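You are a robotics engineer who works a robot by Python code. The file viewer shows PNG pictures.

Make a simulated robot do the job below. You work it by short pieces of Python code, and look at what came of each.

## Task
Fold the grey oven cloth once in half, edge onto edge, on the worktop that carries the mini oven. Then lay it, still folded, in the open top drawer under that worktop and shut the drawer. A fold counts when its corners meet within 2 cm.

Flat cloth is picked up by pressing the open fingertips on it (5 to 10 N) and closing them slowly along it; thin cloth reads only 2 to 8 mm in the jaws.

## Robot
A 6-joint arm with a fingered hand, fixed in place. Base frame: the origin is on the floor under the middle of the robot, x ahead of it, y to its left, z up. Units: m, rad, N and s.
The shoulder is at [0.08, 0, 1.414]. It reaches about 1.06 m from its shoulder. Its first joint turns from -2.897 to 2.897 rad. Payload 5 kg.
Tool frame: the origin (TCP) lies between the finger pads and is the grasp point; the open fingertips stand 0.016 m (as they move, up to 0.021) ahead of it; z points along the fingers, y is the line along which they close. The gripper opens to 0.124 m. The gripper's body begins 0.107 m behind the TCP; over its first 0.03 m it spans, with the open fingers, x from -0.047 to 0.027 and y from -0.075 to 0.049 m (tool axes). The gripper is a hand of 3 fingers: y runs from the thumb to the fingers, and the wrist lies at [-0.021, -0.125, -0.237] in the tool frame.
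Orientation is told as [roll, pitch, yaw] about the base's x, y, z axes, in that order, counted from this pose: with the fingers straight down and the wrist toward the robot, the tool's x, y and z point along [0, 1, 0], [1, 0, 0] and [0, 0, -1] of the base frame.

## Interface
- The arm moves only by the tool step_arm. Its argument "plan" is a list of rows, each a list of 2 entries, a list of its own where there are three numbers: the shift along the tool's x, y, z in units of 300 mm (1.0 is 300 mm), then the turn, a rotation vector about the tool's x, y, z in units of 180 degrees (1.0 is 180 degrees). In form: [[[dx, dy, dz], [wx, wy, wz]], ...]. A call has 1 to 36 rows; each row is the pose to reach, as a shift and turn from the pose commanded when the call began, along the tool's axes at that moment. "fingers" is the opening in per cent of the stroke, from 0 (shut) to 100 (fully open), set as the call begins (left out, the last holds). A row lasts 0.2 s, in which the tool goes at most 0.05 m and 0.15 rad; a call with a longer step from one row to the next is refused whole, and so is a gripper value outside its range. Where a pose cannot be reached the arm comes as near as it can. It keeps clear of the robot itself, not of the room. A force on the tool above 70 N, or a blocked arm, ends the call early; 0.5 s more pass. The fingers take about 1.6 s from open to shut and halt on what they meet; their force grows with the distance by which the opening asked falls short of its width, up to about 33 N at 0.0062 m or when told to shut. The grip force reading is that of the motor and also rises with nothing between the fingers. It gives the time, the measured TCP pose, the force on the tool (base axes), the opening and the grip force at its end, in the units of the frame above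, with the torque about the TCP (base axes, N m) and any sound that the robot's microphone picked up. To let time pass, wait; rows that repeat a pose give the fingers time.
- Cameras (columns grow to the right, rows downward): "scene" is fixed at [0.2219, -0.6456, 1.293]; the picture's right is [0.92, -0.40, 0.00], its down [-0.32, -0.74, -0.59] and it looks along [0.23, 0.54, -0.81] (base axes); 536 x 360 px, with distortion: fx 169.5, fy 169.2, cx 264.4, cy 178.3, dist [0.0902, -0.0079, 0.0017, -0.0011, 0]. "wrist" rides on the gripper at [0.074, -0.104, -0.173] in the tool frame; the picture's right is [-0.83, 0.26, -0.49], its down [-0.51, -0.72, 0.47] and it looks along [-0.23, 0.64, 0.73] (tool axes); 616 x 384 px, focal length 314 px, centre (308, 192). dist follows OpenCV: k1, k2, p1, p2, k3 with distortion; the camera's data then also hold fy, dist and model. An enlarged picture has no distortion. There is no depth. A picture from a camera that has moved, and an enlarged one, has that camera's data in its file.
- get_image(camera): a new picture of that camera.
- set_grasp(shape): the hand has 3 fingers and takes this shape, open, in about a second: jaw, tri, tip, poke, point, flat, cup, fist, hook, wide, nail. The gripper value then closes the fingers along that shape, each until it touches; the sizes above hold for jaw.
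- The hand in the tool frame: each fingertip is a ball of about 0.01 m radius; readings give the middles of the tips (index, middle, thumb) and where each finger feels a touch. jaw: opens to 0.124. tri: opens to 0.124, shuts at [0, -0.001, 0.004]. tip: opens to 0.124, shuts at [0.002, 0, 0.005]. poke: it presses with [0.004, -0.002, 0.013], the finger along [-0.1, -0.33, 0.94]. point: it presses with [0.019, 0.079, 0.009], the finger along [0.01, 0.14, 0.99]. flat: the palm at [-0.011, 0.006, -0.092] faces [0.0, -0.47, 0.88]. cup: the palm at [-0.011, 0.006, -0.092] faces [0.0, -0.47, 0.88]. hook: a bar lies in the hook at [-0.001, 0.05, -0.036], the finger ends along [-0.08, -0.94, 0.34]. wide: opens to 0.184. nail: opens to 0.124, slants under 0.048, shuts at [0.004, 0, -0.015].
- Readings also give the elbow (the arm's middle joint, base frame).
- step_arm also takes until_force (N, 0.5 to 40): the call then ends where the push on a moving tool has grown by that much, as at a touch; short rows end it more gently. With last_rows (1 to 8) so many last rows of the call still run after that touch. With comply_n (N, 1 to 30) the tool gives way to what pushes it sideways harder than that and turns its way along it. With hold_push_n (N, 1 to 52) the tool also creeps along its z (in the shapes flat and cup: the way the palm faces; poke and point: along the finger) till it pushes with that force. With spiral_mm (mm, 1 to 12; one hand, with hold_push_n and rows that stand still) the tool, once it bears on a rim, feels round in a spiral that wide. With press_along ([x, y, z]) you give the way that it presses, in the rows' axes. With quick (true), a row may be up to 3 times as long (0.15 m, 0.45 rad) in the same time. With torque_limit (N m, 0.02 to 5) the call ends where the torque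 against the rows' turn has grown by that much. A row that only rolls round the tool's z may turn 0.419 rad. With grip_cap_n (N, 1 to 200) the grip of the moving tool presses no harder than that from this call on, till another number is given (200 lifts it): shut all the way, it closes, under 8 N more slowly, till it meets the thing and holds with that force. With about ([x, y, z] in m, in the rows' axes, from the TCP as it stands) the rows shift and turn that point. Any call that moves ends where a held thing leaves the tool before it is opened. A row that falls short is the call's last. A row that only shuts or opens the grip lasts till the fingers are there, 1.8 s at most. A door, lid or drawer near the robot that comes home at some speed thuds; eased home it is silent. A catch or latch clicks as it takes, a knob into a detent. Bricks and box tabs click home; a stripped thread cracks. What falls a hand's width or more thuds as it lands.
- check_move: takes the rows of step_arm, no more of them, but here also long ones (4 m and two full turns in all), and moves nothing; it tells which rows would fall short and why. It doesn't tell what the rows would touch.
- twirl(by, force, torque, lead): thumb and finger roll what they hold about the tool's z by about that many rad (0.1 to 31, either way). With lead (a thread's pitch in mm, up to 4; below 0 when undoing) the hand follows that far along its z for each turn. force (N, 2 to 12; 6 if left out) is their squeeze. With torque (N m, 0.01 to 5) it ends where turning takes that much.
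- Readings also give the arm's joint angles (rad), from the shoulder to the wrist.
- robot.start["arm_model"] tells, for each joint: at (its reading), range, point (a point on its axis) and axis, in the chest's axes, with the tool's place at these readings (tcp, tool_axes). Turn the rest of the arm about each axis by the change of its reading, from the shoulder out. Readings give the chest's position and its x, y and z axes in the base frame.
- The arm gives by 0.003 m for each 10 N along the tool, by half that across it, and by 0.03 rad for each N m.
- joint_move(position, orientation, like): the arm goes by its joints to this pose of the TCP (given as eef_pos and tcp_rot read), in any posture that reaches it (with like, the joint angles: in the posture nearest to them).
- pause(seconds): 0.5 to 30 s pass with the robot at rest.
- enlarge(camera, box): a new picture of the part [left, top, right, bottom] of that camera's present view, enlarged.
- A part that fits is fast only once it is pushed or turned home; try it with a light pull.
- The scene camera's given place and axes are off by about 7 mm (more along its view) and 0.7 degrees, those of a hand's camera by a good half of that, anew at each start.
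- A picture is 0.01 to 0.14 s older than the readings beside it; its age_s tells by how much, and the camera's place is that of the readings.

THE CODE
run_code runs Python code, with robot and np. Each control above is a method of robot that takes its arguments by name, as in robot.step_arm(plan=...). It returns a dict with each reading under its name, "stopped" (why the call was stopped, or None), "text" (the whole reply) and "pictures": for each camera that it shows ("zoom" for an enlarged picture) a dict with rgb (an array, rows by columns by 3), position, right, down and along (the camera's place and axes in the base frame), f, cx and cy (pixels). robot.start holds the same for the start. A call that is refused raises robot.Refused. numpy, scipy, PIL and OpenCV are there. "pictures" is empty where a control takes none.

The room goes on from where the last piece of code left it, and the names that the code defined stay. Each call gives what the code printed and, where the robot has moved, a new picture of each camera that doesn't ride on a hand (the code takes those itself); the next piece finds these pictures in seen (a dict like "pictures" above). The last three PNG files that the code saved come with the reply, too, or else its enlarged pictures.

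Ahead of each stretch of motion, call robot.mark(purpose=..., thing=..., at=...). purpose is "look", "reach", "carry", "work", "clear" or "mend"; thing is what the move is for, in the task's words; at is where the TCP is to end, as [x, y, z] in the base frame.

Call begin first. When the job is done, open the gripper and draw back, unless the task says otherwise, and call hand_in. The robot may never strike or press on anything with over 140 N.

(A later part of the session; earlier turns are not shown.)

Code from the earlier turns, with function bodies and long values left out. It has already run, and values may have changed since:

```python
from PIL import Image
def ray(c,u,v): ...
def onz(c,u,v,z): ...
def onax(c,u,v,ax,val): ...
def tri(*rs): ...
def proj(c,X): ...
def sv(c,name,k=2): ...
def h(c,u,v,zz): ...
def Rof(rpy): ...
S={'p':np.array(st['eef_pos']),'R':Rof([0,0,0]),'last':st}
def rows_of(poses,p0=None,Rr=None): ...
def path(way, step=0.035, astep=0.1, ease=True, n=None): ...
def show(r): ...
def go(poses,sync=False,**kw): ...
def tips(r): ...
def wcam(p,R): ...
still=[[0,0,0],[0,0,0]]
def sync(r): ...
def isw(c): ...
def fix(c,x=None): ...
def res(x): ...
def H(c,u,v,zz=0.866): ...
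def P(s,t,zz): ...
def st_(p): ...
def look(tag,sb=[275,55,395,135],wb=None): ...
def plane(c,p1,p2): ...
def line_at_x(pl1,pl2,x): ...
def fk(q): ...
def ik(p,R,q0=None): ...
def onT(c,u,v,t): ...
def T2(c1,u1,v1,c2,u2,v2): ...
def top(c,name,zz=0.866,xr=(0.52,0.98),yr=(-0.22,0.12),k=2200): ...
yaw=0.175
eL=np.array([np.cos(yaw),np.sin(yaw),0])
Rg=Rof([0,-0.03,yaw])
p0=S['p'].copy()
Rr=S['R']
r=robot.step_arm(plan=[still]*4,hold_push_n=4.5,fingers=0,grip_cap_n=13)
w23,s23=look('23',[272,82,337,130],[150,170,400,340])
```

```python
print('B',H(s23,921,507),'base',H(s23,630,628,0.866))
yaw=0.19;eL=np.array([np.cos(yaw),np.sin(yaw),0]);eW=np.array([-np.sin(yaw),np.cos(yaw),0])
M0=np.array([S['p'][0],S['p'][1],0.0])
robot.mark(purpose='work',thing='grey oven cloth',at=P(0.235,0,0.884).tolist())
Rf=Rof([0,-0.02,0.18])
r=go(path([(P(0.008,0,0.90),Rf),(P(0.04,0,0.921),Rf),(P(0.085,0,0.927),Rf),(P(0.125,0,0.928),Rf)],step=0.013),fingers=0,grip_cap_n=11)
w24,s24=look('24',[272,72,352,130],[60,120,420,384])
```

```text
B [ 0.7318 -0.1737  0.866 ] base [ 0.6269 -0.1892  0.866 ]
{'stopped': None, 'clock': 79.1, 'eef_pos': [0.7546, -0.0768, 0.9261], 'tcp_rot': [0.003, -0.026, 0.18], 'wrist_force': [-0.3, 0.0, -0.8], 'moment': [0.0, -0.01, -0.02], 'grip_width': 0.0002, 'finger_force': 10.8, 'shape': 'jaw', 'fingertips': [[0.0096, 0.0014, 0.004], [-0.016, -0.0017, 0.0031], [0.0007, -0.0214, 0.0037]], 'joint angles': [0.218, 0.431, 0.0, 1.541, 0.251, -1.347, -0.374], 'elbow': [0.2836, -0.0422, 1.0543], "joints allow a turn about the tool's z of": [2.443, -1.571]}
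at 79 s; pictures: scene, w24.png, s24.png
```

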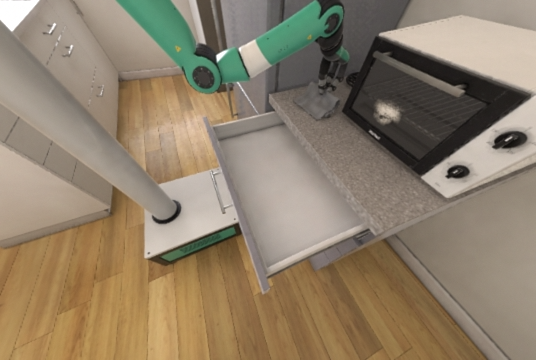

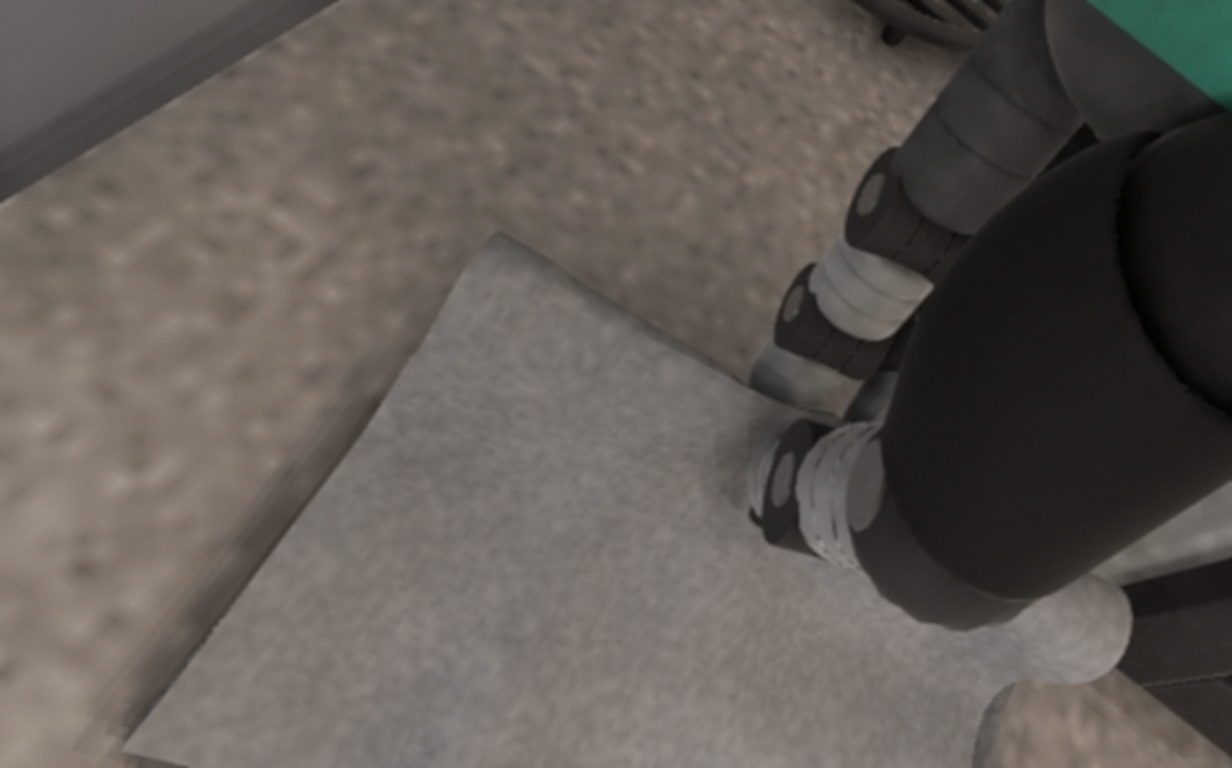

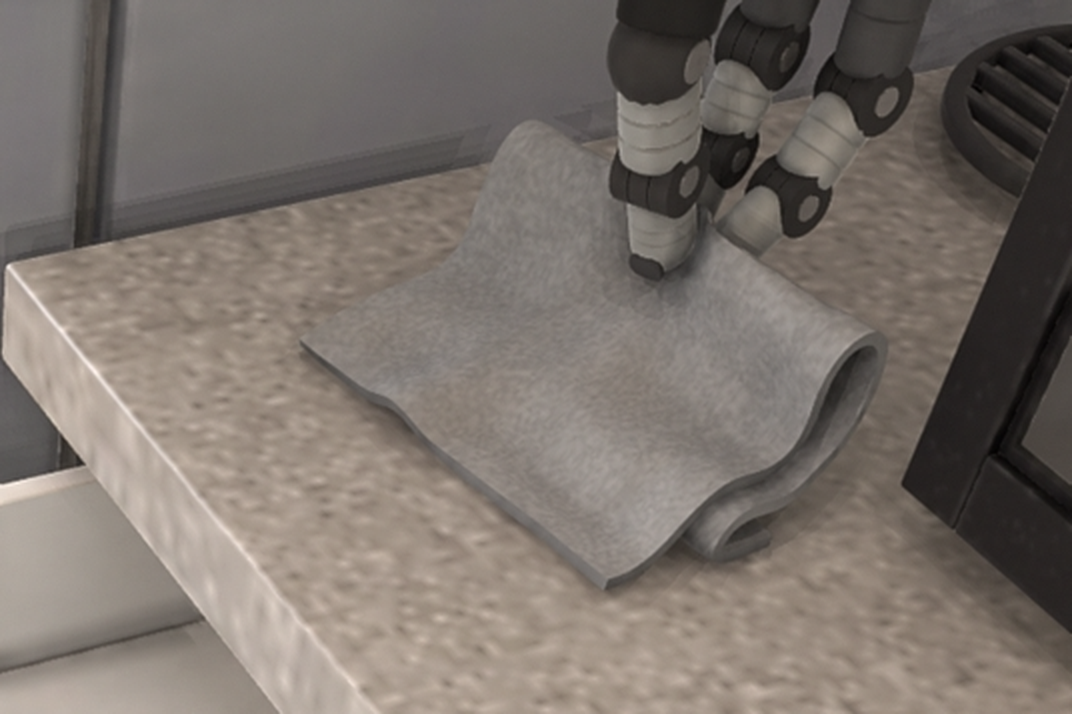

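```python
r=go(path([(P(0.16,0,0.931),Rf),(P(0.195,0,0.929),Rf)],step=0.013))
w25,s25=look('25',[285,68,365,124],[60,120,420,384])
```

```text
{'stopped': None, 'clock': 81.1, 'eef_pos': [0.8231, -0.0636, 0.9277], 'tcp_rot': [-0.001, -0.02, 0.179], 'wrist_force': [0.1, 0.1, -0.3], 'moment': [0.01, -0.02, 0.01], 'grip_width': 0.0002, 'finger_force': 11.2, 'shape': 'jaw', 'fingertips': [[0.0096, 0.0014, 0.004], [-0.016, -0.0017, 0.0031], [0.0007, -0.0214, 0.0037]], 'joint angles': [0.171, 0.595, 0.0, 1.274, 0.225, -1.241, -0.356], 'elbow': [0.3433, -0.047, 1.0919], "joints allow a turn about the tool's z of": [1.92, -1.047]}
at 81 s; pictures: scene, w25.png, s25.png
```

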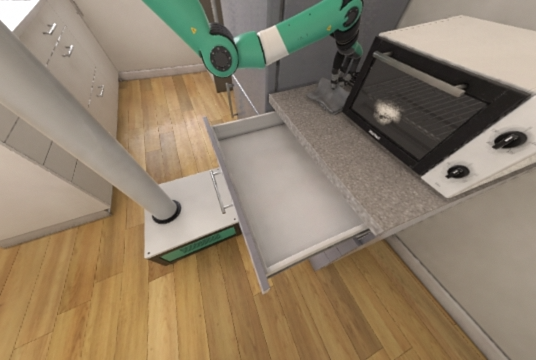

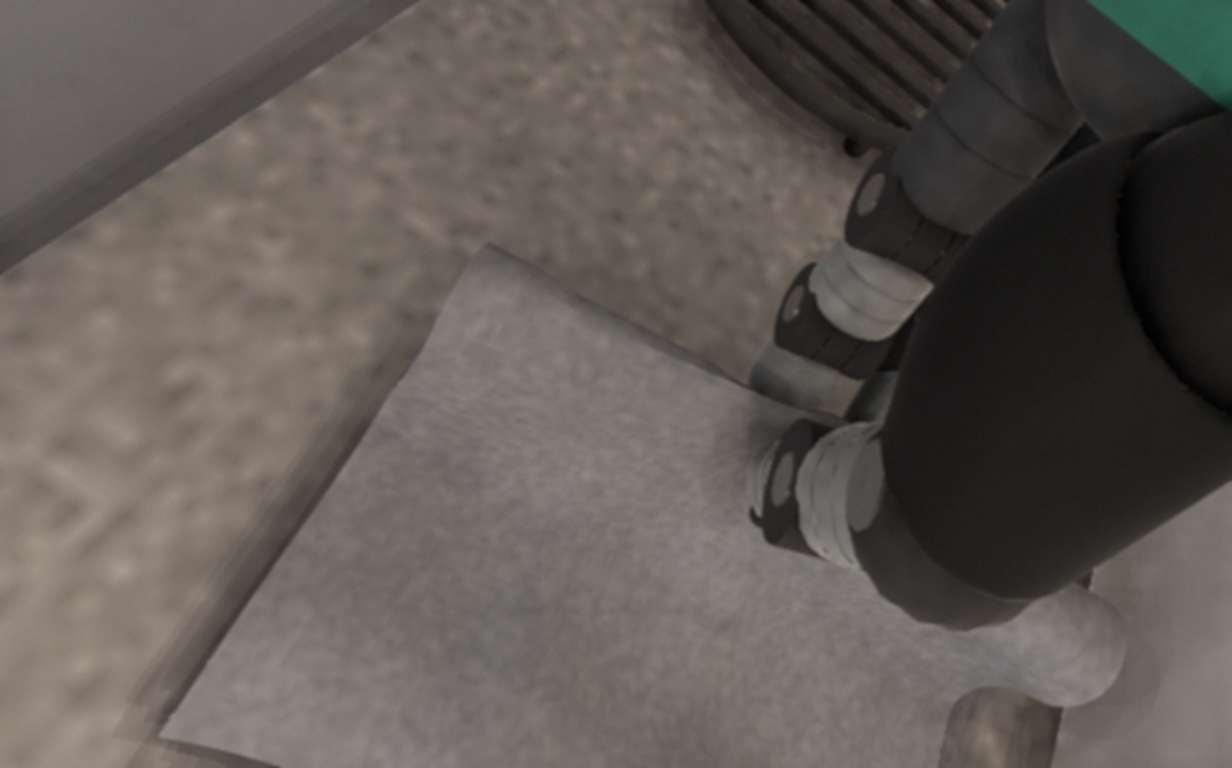

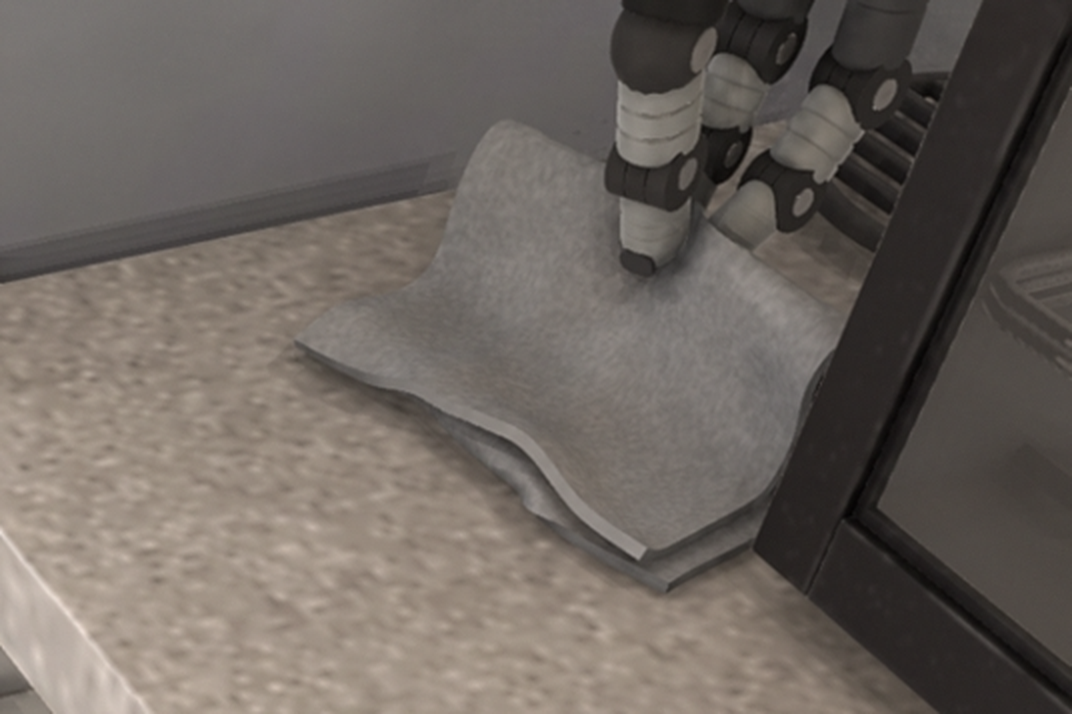

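```python
a=robot.enlarge(camera='scene',box=[302,85,338,112])['pictures']['zoom'];sv(a,'a.png')
b=robot.enlarge(camera='wrist',box=[80,270,250,384])['pictures']['zoom'];sv(b,'b.png')
print('Dtop',T2(s25,296,343,w25,160,733),'Ctop',H(s25,644,551,0.875),'Bbot',H(s25,668,584))
print('bottom edge',H(s25,528,508),H(s25,470,450),H(s25,420,405))
```

```text
Dtop (array([0.7146, 0.0025, 0.8684]), 0.0015) Ctop [ 0.7486 -0.1631  0.875 ] Bbot [ 0.7558 -0.1713  0.866 ]
bottom edge [ 0.7376 -0.1168  0.866 ] [ 0.7389 -0.0792  0.866 ] [ 0.7383 -0.048   0.866 ]
at 81 s; pictures: a.png, b.png
```

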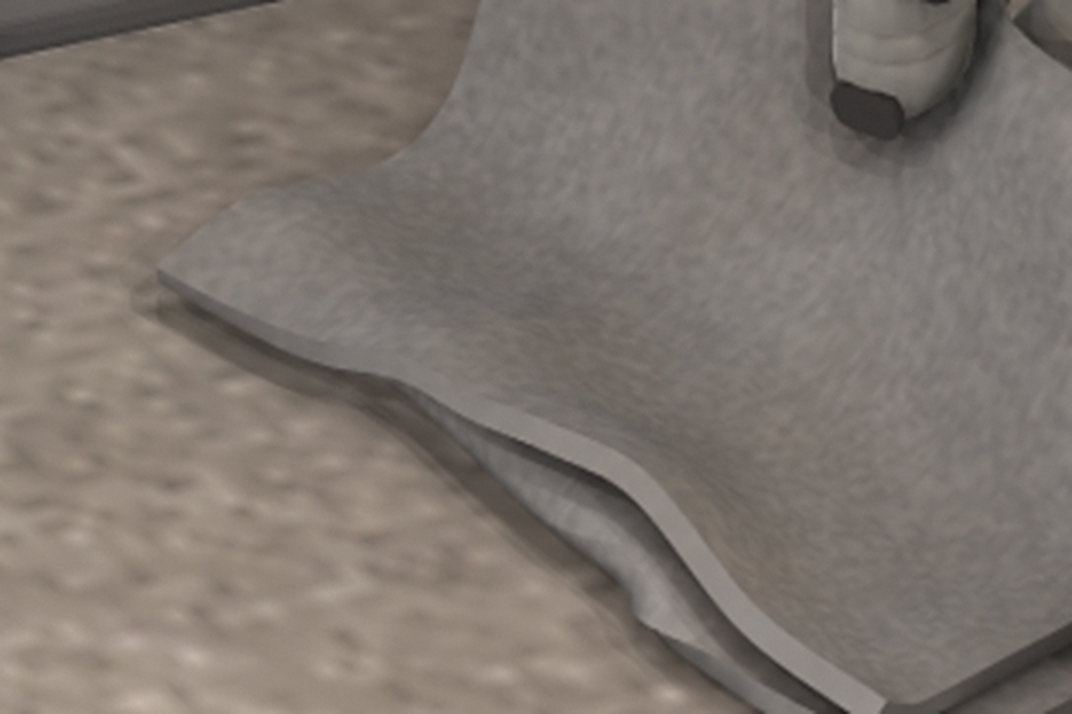

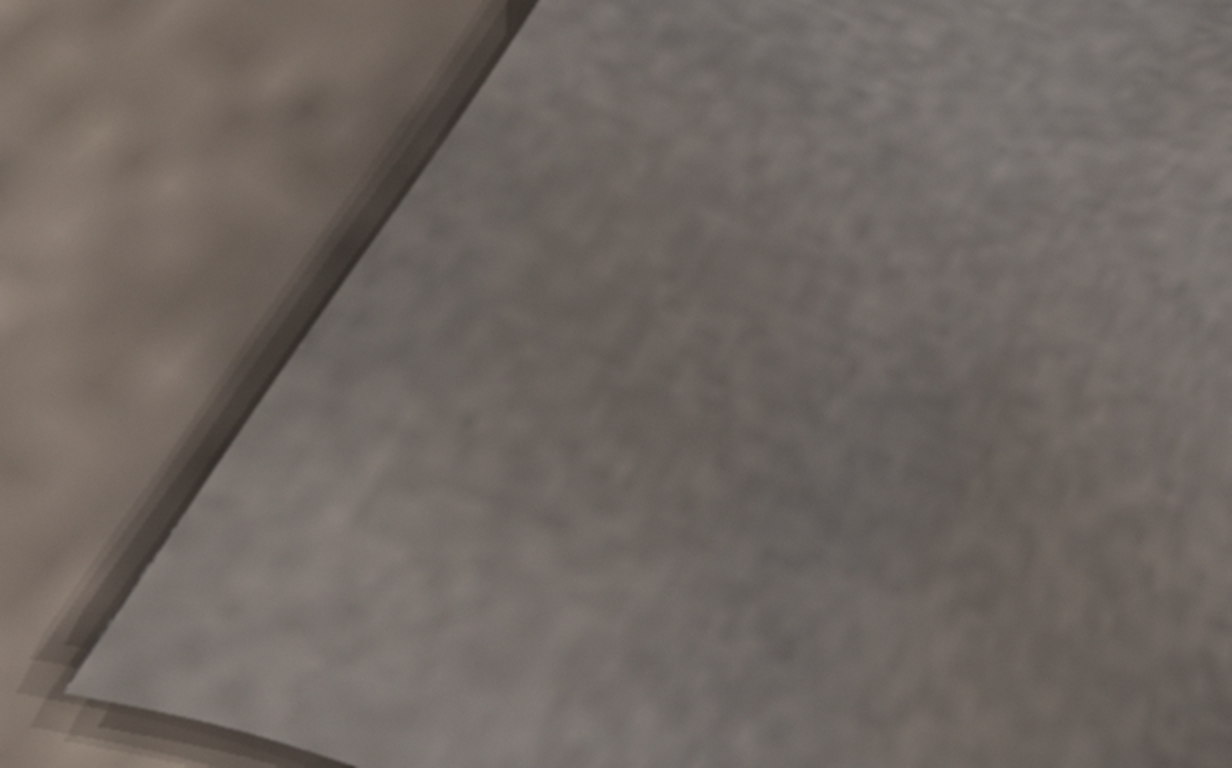

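```python
r=go(path([(P(0.186,0,0.955),Rf),(P(0.18,0,0.978),Rf)],step=0.012))
w26,s26=look('26',[290,62,365,118],[60,150,400,384])
```

```text
{'stopped': None, 'clock': 82.8, 'eef_pos': [0.8069, -0.0655, 0.9771], 'tcp_rot': [-0.004, -0.024, 0.18], 'wrist_force': [-0.6, 0.5, -0.2], 'moment': [0.02, -0.01, -0.01], 'grip_width': 0.0002, 'finger_force': 11.0, 'shape': 'jaw', 'fingertips': [[0.0096, 0.0014, 0.004], [-0.016, -0.0017, 0.0031], [0.0007, -0.0214, 0.0037]], 'joint angles': [0.18, 0.586, 0.0, 1.428, 0.222, -1.381, -0.332], 'elbow': [0.3395, -0.0477, 1.0906], "joints allow a turn about the tool's z of": [2.094, -1.222]}
at 83 s; pictures: scene, w26.png, s26.png
```

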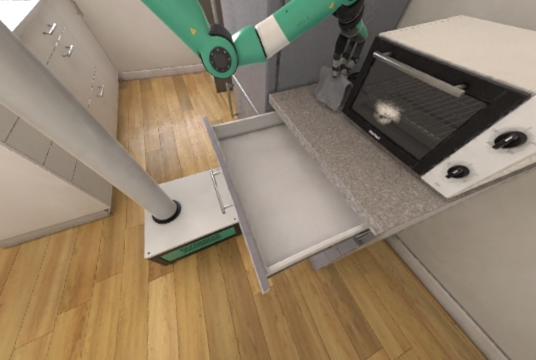

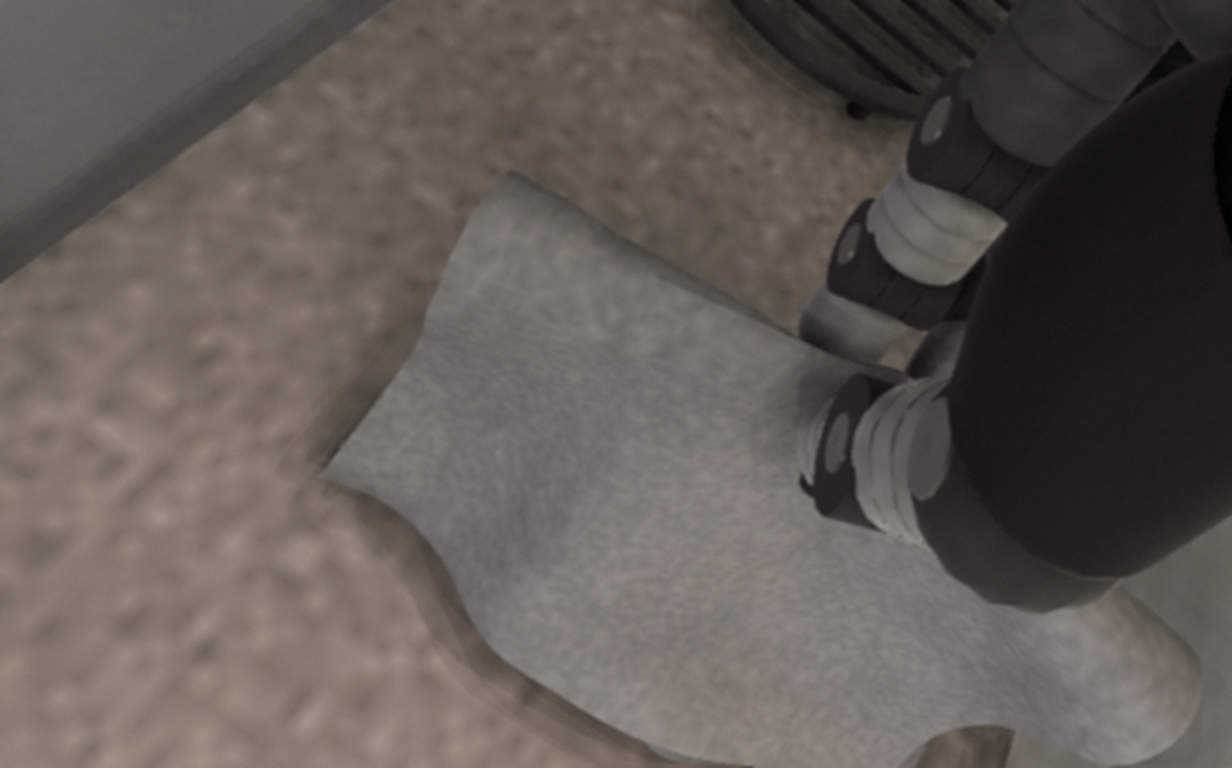

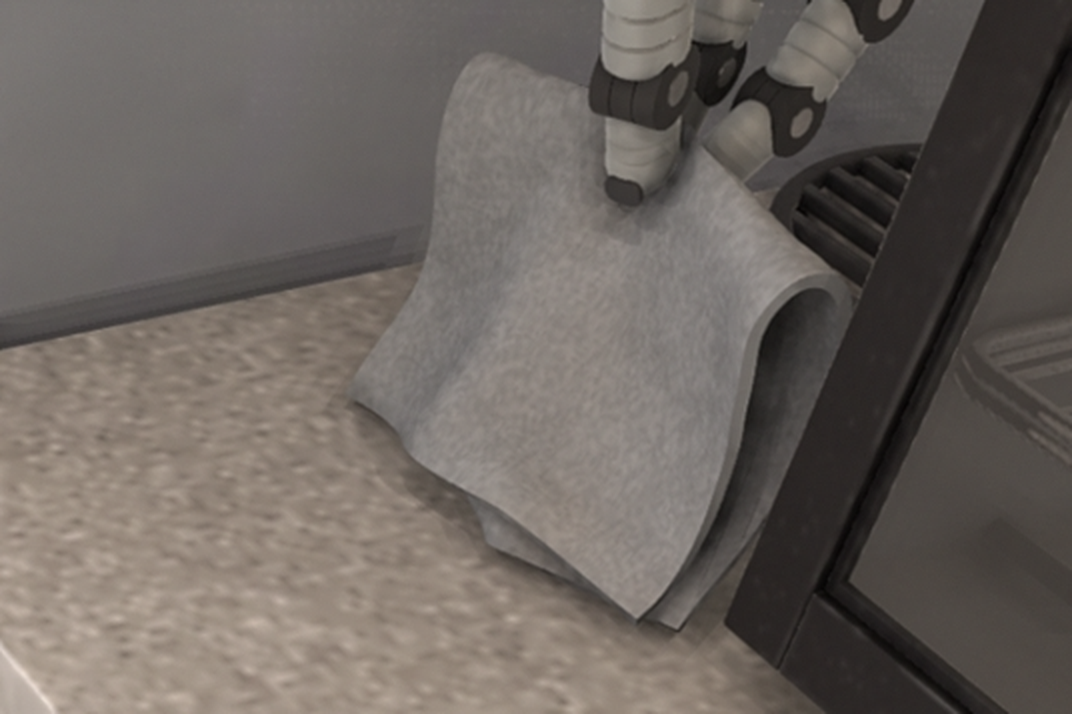

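```python
a=robot.enlarge(camera='scene',box=[308,84,346,112])['pictures']['zoom'];sv(a,'a.png')
im=np.array(Image.open('a.png')).astype(float);im=np.clip((im-50)*2.4,0,255).astype('u1');Image.fromarray(im).save('a.png')
b=robot.enlarge(camera='wrist',box=[120,250,340,384])['pictures']['zoom'];sv(b,'b.png')
im=np.array(Image.open('b.png')).astype(float);im=np.clip((im-50)*2.4,0,255).astype('u1');Image.fromarray(im).save('b.png')
print('Dtop',T2(s26,353,396,w26,320,477),'Ctop',H(s26,638,617,0.868),'Bbot',H(s26,678,629,0.864),'kink',H(s26,490,548,0.864))
```

```text
Dtop (array([0.7576, 0.0096, 0.8634]), 0.002) Ctop [ 0.7675 -0.1539  0.868 ] Bbot [ 0.7808 -0.1601  0.864 ] kink [ 0.7495 -0.0958  0.864 ]
at 83 s; pictures: a.png, b.png
```

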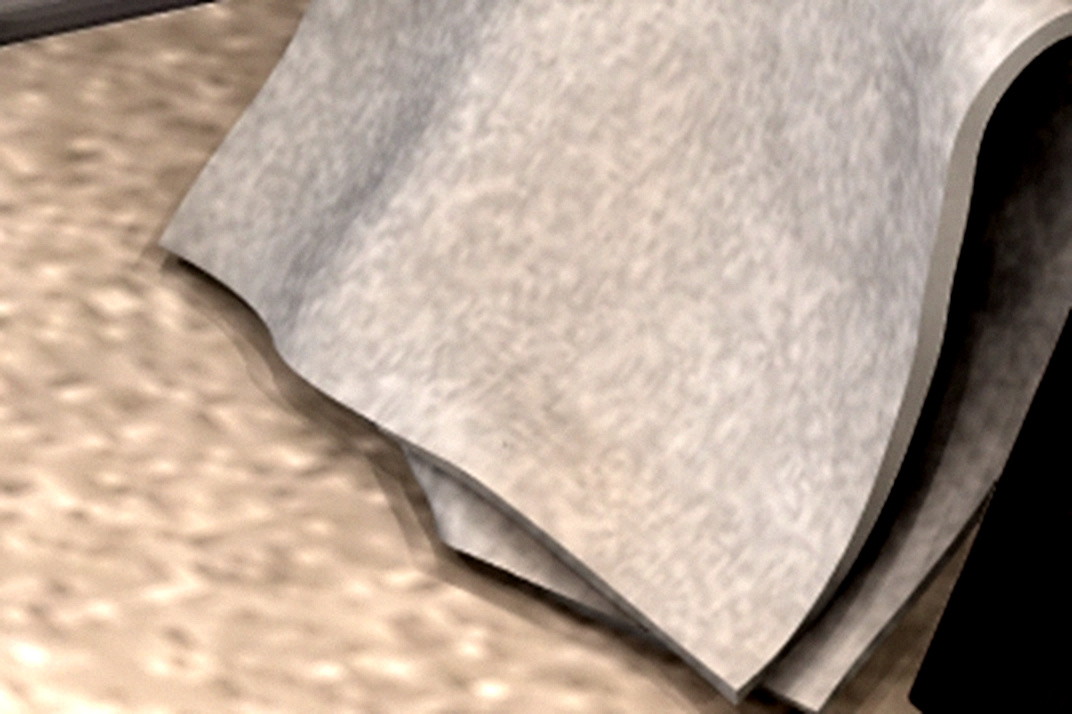

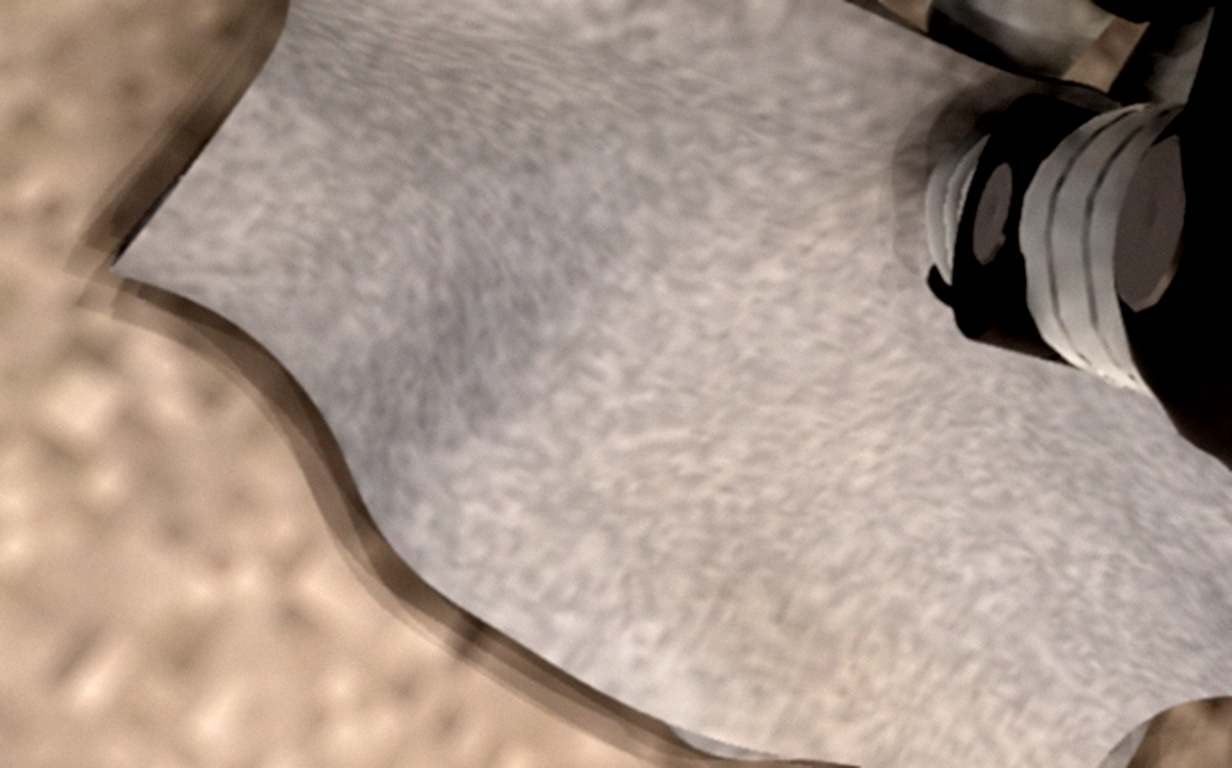

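```python
robot.mark(purpose='mend',thing='grey oven cloth',at=[0.70,-0.075,0.915])
Ry=lambda y_,p_=-0.05:Rof([0,p_,y_])
pp=path([([0.775,-0.068,1.015],Ry(0.16)),([0.66,-0.073,1.022],Ry(0.1,-0.1)),([0.55,-0.075,1.012],Ry(0.05,-0.15)),([0.522,-0.075,0.975],Ry(0.03,-0.15)),([0.545,-0.075,0.94],Ry(0.03,-0.1))],step=0.022,astep=0.05)
cm=robot.check_move(plan=rows_of(pp))['text'];print(len(pp),cm)
if cm.startswith('every'):
    r=go(pp)
    w27,s27=look('27',[255,80,325,140],[60,150,400,384])
```

```text
19 every row is in reach
fingertips at the last pose, as now bent (base frame): [[0.546, -0.066, 0.934], [0.545, -0.091, 0.935], [0.525, -0.076, 0.933]]
{'stopped': None, 'clock': 87.5, 'eef_pos': [0.5457, -0.076, 0.938], 'tcp_rot': [0.001, -0.103, 0.031], 'wrist_force': [-0.9, -0.5, -0.1], 'moment': [0.04, -0.01, 0.0], 'grip_width': 0.0002, 'finger_force': 11.2, 'shape': 'jaw', 'fingertips': [[0.0096, 0.0014, 0.004], [-0.0164, -0.0018, 0.004], [0.0007, -0.0214, 0.0037]], 'joint angles': [0.309, -0.089, 0.0, 2.229, 0.23, -1.424, -0.288], 'elbow': [0.0827, -0.0008, 0.9974], "joints allow a turn about the tool's z of": [1.571, -1.222]}
at 88 s; pictures: scene, w27.png, s27.png
```

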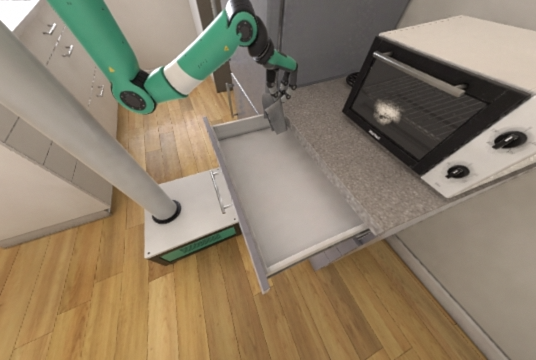

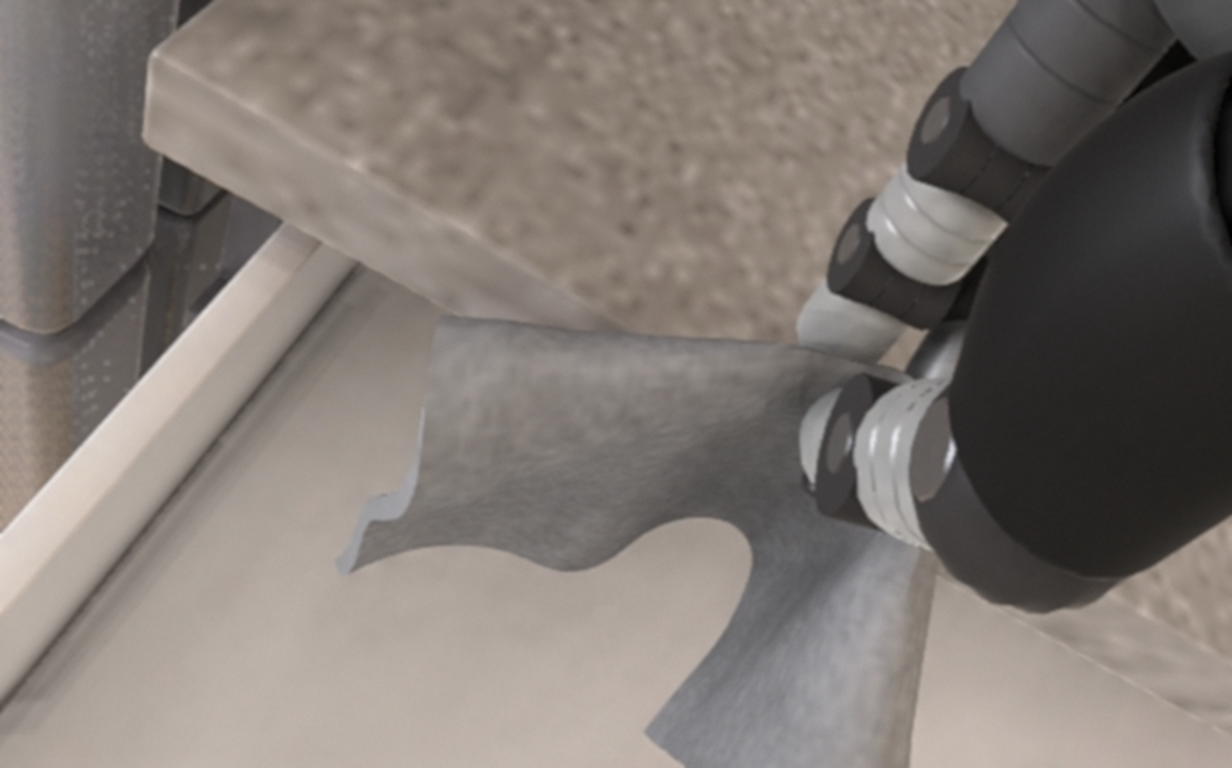

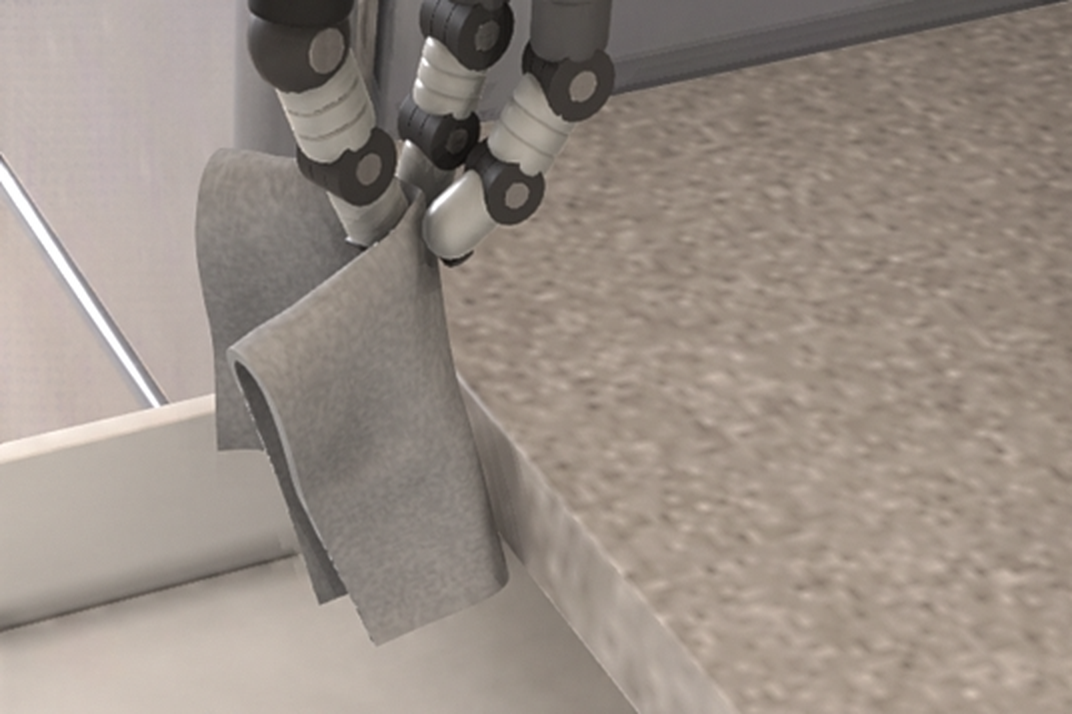

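```python
print('C',T2(s27,320,603,w27,647,732),'D',T2(s27,218,448,w27,345,572),'ridgeL',T2(s27,215,150,w27,440,320))
print('apex top layer',H(w27,735,525,0.83),'ridgeR',[H(s27,232,350,zz) for zz in(0.9,0.915,0.93)])
print('B',[H(s27,376,643,zz) for zz in (0.80,0.81)],'apex bottom',[H(s27,507,582,zz) for zz in (0.81,0.825)])
```

```text
C (array([ 0.5015, -0.0939,  0.8015]), 0.0003) D (array([ 0.4995, -0.0065,  0.8126]), 0.0021) ridgeL (array([0.5044, 0.0034, 0.9267]), 0.0049)
apex top layer [ 0.5477 -0.0882  0.83  ] ridgeR [array([ 0.4739, -0.0737,  0.9   ]), array([ 0.4646, -0.0953,  0.915 ]), array([ 0.4554, -0.1168,  0.93  ])]
B [array([ 0.5124, -0.1205,  0.8   ]), array([ 0.5067, -0.1311,  0.81  ])] apex bottom [array([ 0.5659, -0.1187,  0.81  ]), array([ 0.5556, -0.135 ,  0.825 ])]
at 88 s; pictures: none, as the robot has not moved
```

```python
pp=path([([0.542,-0.078,0.938],Ry(0.55,-0.1)),([0.58,-0.078,0.93],Ry(0.52,-0.08)),([0.62,-0.075,0.915],Ry(0.38,-0.05))],step=0.012,astep=0.1)
r=go(pp)
w28,s28=look('28',[260,80,335,140],[60,150,400,384])
```

```text
{'stopped': None, 'clock': 92.3, 'eef_pos': [0.6209, -0.0743, 0.9121], 'tcp_rot': [0.002, -0.049, 0.387], 'wrist_force': [0.4, 0.1, 0.1], 'moment': [0.03, 0.02, -0.04], 'grip_width': 0.0002, 'finger_force': 10.9, 'shape': 'jaw', 'fingertips': [[0.0096, 0.0014, 0.004], [-0.0162, -0.0028, 0.0029], [0.0007, -0.0214, 0.0037]], 'joint angles': [0.332, 0.154, 0.0, 1.899, 0.436, -1.499, -0.623], 'elbow': [0.1787, -0.0325, 1.0112], "joints allow a turn about the tool's z of": [2.094, -1.047]}
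at 93 s; pictures: scene, w28.png, s28.png
```

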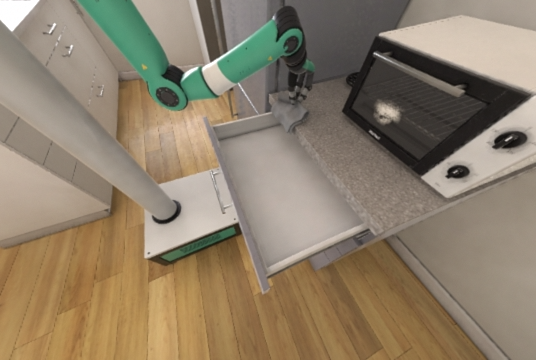

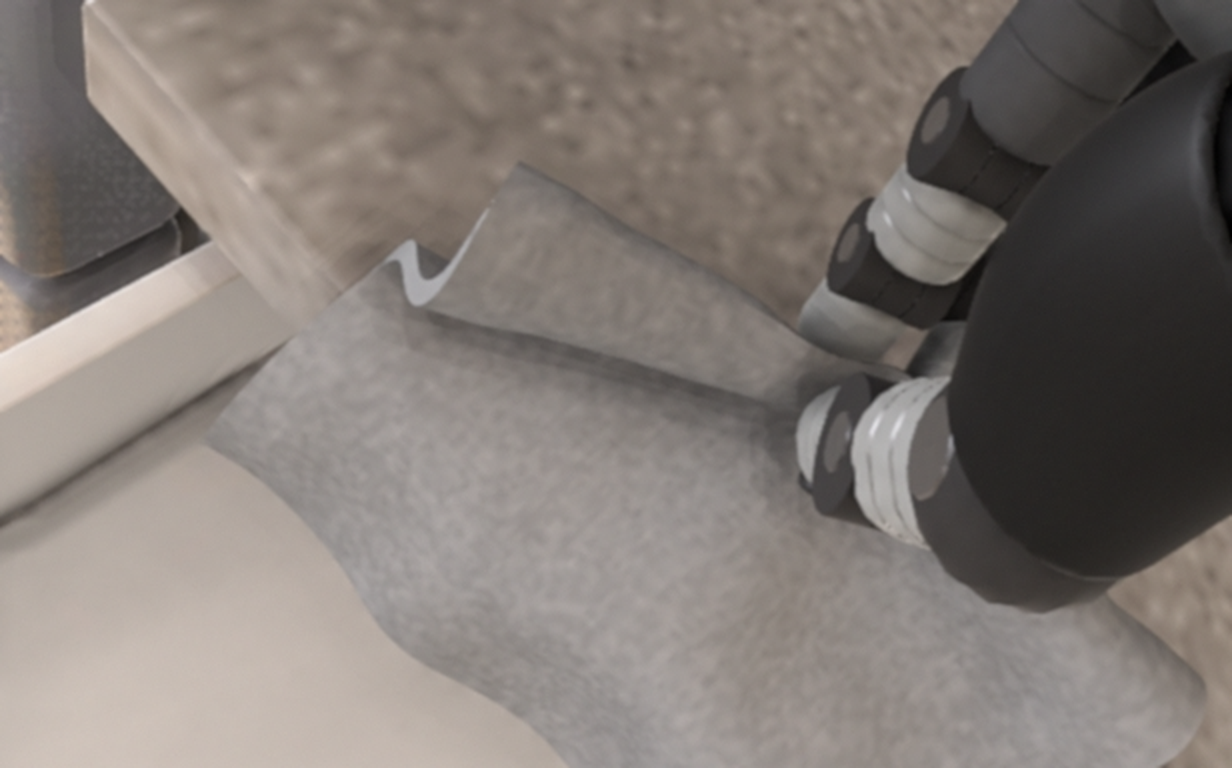

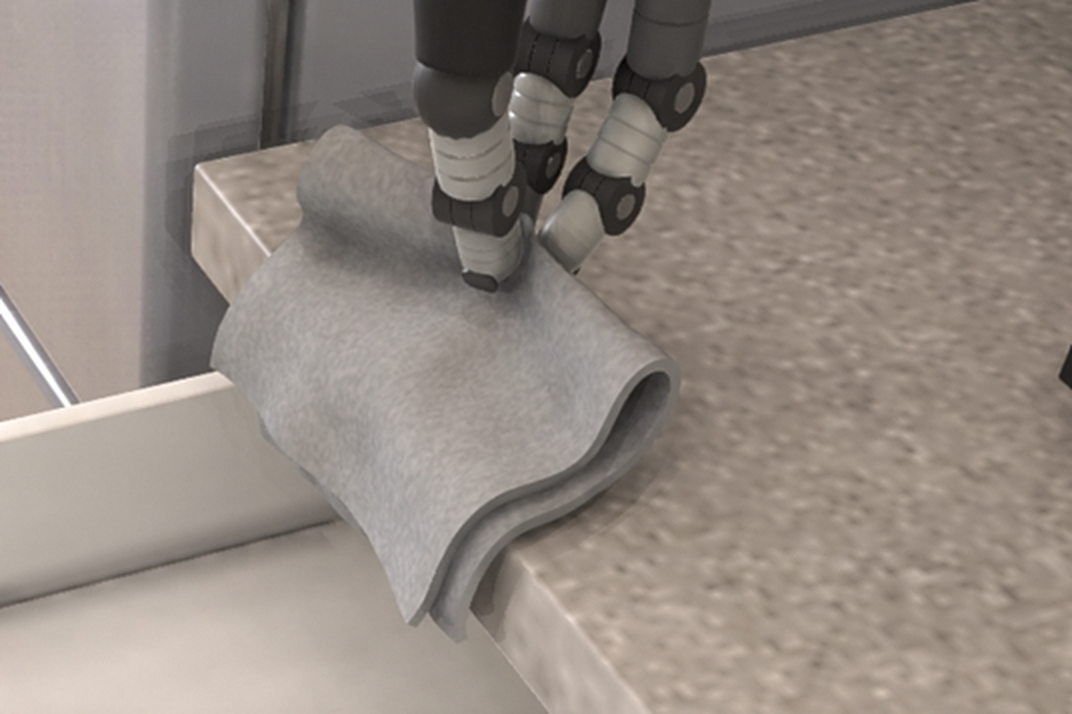

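```python
robot.mark(purpose='work',thing='grey oven cloth',at=[0.735,-0.07,0.886])
pp=path([([0.65,-0.073,0.911],Ry(0.12,-0.02)),([0.69,-0.071,0.904],Ry(0.03,0.03)),([0.735,-0.07,0.893],Ry(0.03,0.1))],step=0.011,astep=0.08)
r=go(pp)
w29,s29=look('29',[275,80,345,130],[40,150,400,384])
```

```text
{'stopped': None, 'clock': 95.6, 'eef_pos': [0.7346, -0.0705, 0.8901], 'tcp_rot': [-0.004, 0.092, 0.036], 'wrist_force': [-0.2, -0.2, 0.0], 'moment': [0.0, -0.04, -0.01], 'grip_width': 0.0002, 'finger_force': 11.2, 'shape': 'jaw', 'fingertips': [[0.0092, -0.0003, 0.004], [-0.0156, -0.0009, 0.0041], [-0.0013, -0.021, 0.0033]], 'joint angles': [0.171, 0.412, 0.0, 1.511, 0.108, -1.379, -0.197], 'elbow': [0.2767, -0.0358, 1.0489], "joints allow a turn about the tool's z of": [2.094, -1.571]}
at 96 s; pictures: scene, w29.png, s29.png
```

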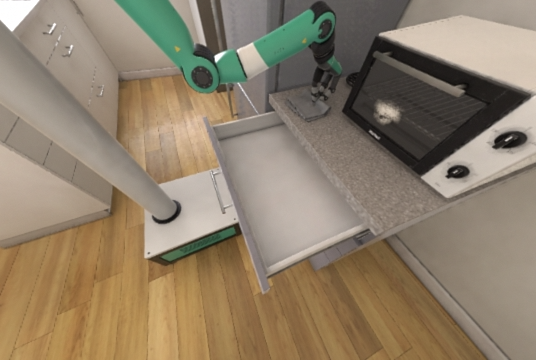

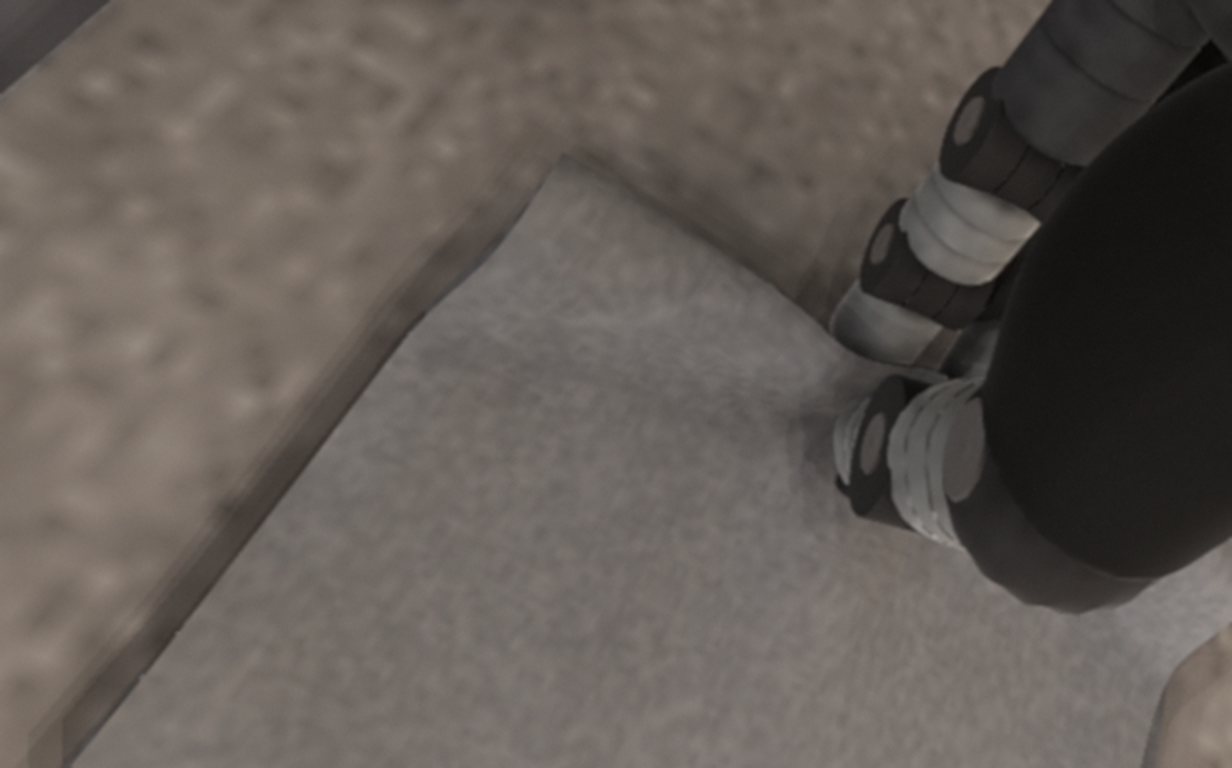

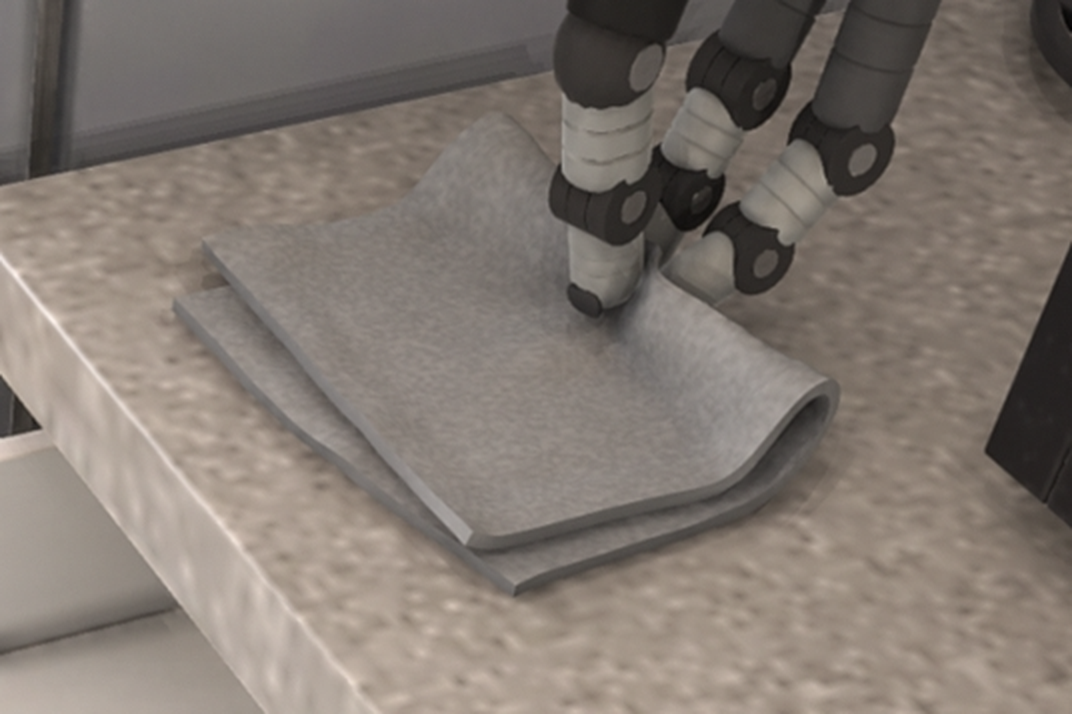

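```python
a=robot.enlarge(camera='scene',box=[282,88,322,124])['pictures']['zoom'];sv(a,'a.png')
Ab=H(s29,174,301);Bb=H(s29,515,585);print('bottom',Ab,Bb,np.linalg.norm(Ab-Bb))
for zz in (0.87,0.874,0.878,0.882):
    Dt=H(s29,203,242,zz);Ct=H(s29,470,536,zz);print(zz,Dt,Ct,'gap',np.linalg.norm(Dt-Ab).round(4),np.linalg.norm(Ct-Bb).round(4),'w',np.linalg.norm(Dt-Ct).round(4),'wrist left edge',H(w29,70,765,zz),H(w29,175,633,zz))
```

```text
bottom [0.6046 0.0001 0.866 ] [ 0.6287 -0.1682  0.866 ] 0.16994330579931993
0.87 [0.6255 0.0216 0.87  ] [ 0.625  -0.1479  0.87  ] gap 0.0303 0.021 w 0.1695 wrist left edge [0.6249 0.0186 0.87  ] [0.6429 0.0177 0.87  ]
0.874 [0.6218 0.0154 0.874 ] [ 0.6213 -0.1526  0.874 ] gap 0.0244 0.019 w 0.168 wrist left edge [0.6254 0.0183 0.874 ] [0.6429 0.0174 0.874 ]
0.878 [0.6182 0.0092 0.878 ] [ 0.6176 -0.1572  0.878 ] gap 0.0203 0.0197 w 0.1664 wrist left edge [0.6258 0.0179 0.878 ] [0.643 0.017 0.878]
0.882 [0.6145 0.0029 0.882 ] [ 0.6139 -0.1619  0.882 ] gap 0.019 0.0227 w 0.1648 wrist left edge [0.6262 0.0176 0.882 ] [0.6431 0.0167 0.882 ]
at 96 s; pictures: a.png
```

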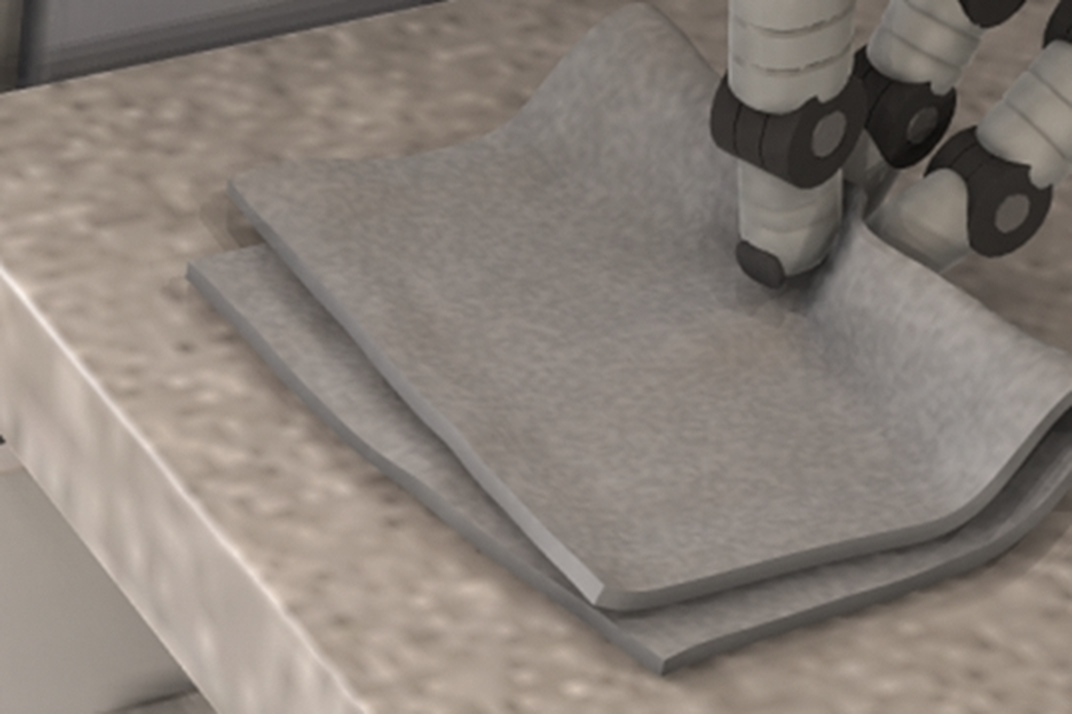

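```python
def about(R1,piv=np.array([0,-0.011,0.004])):
    c=S['p']+S['R']@piv;return c-R1@piv
R1=Ry(0.17,0.1)
r=go(path([(about(R1)+[0.002,0,0.003],R1)],n=3))
w30,s30=look('30',[280,84,340,128],[40,150,400,384])
```

```text
{'stopped': None, 'clock': 96.8, 'eef_pos': [0.7366, -0.0697, 0.894], 'tcp_rot': [-0.001, 0.095, 0.172], 'wrist_force': [0.0, 0.1, -0.1], 'moment': [0.01, -0.01, -0.01], 'grip_width': 0.0002, 'finger_force': 11.1, 'shape': 'jaw', 'fingertips': [[0.0083, 0.001, 0.0046], [-0.0163, -0.0012, 0.003], [0.0005, -0.0214, 0.0031]], 'joint angles': [0.188, 0.436, 0.0, 1.482, 0.188, -1.401, -0.344], 'elbow': [0.2888, -0.039, 1.0545], "joints allow a turn about the tool's z of": [2.269, -1.396]}
at 97 s; pictures: scene, w30.png, s30.png
```

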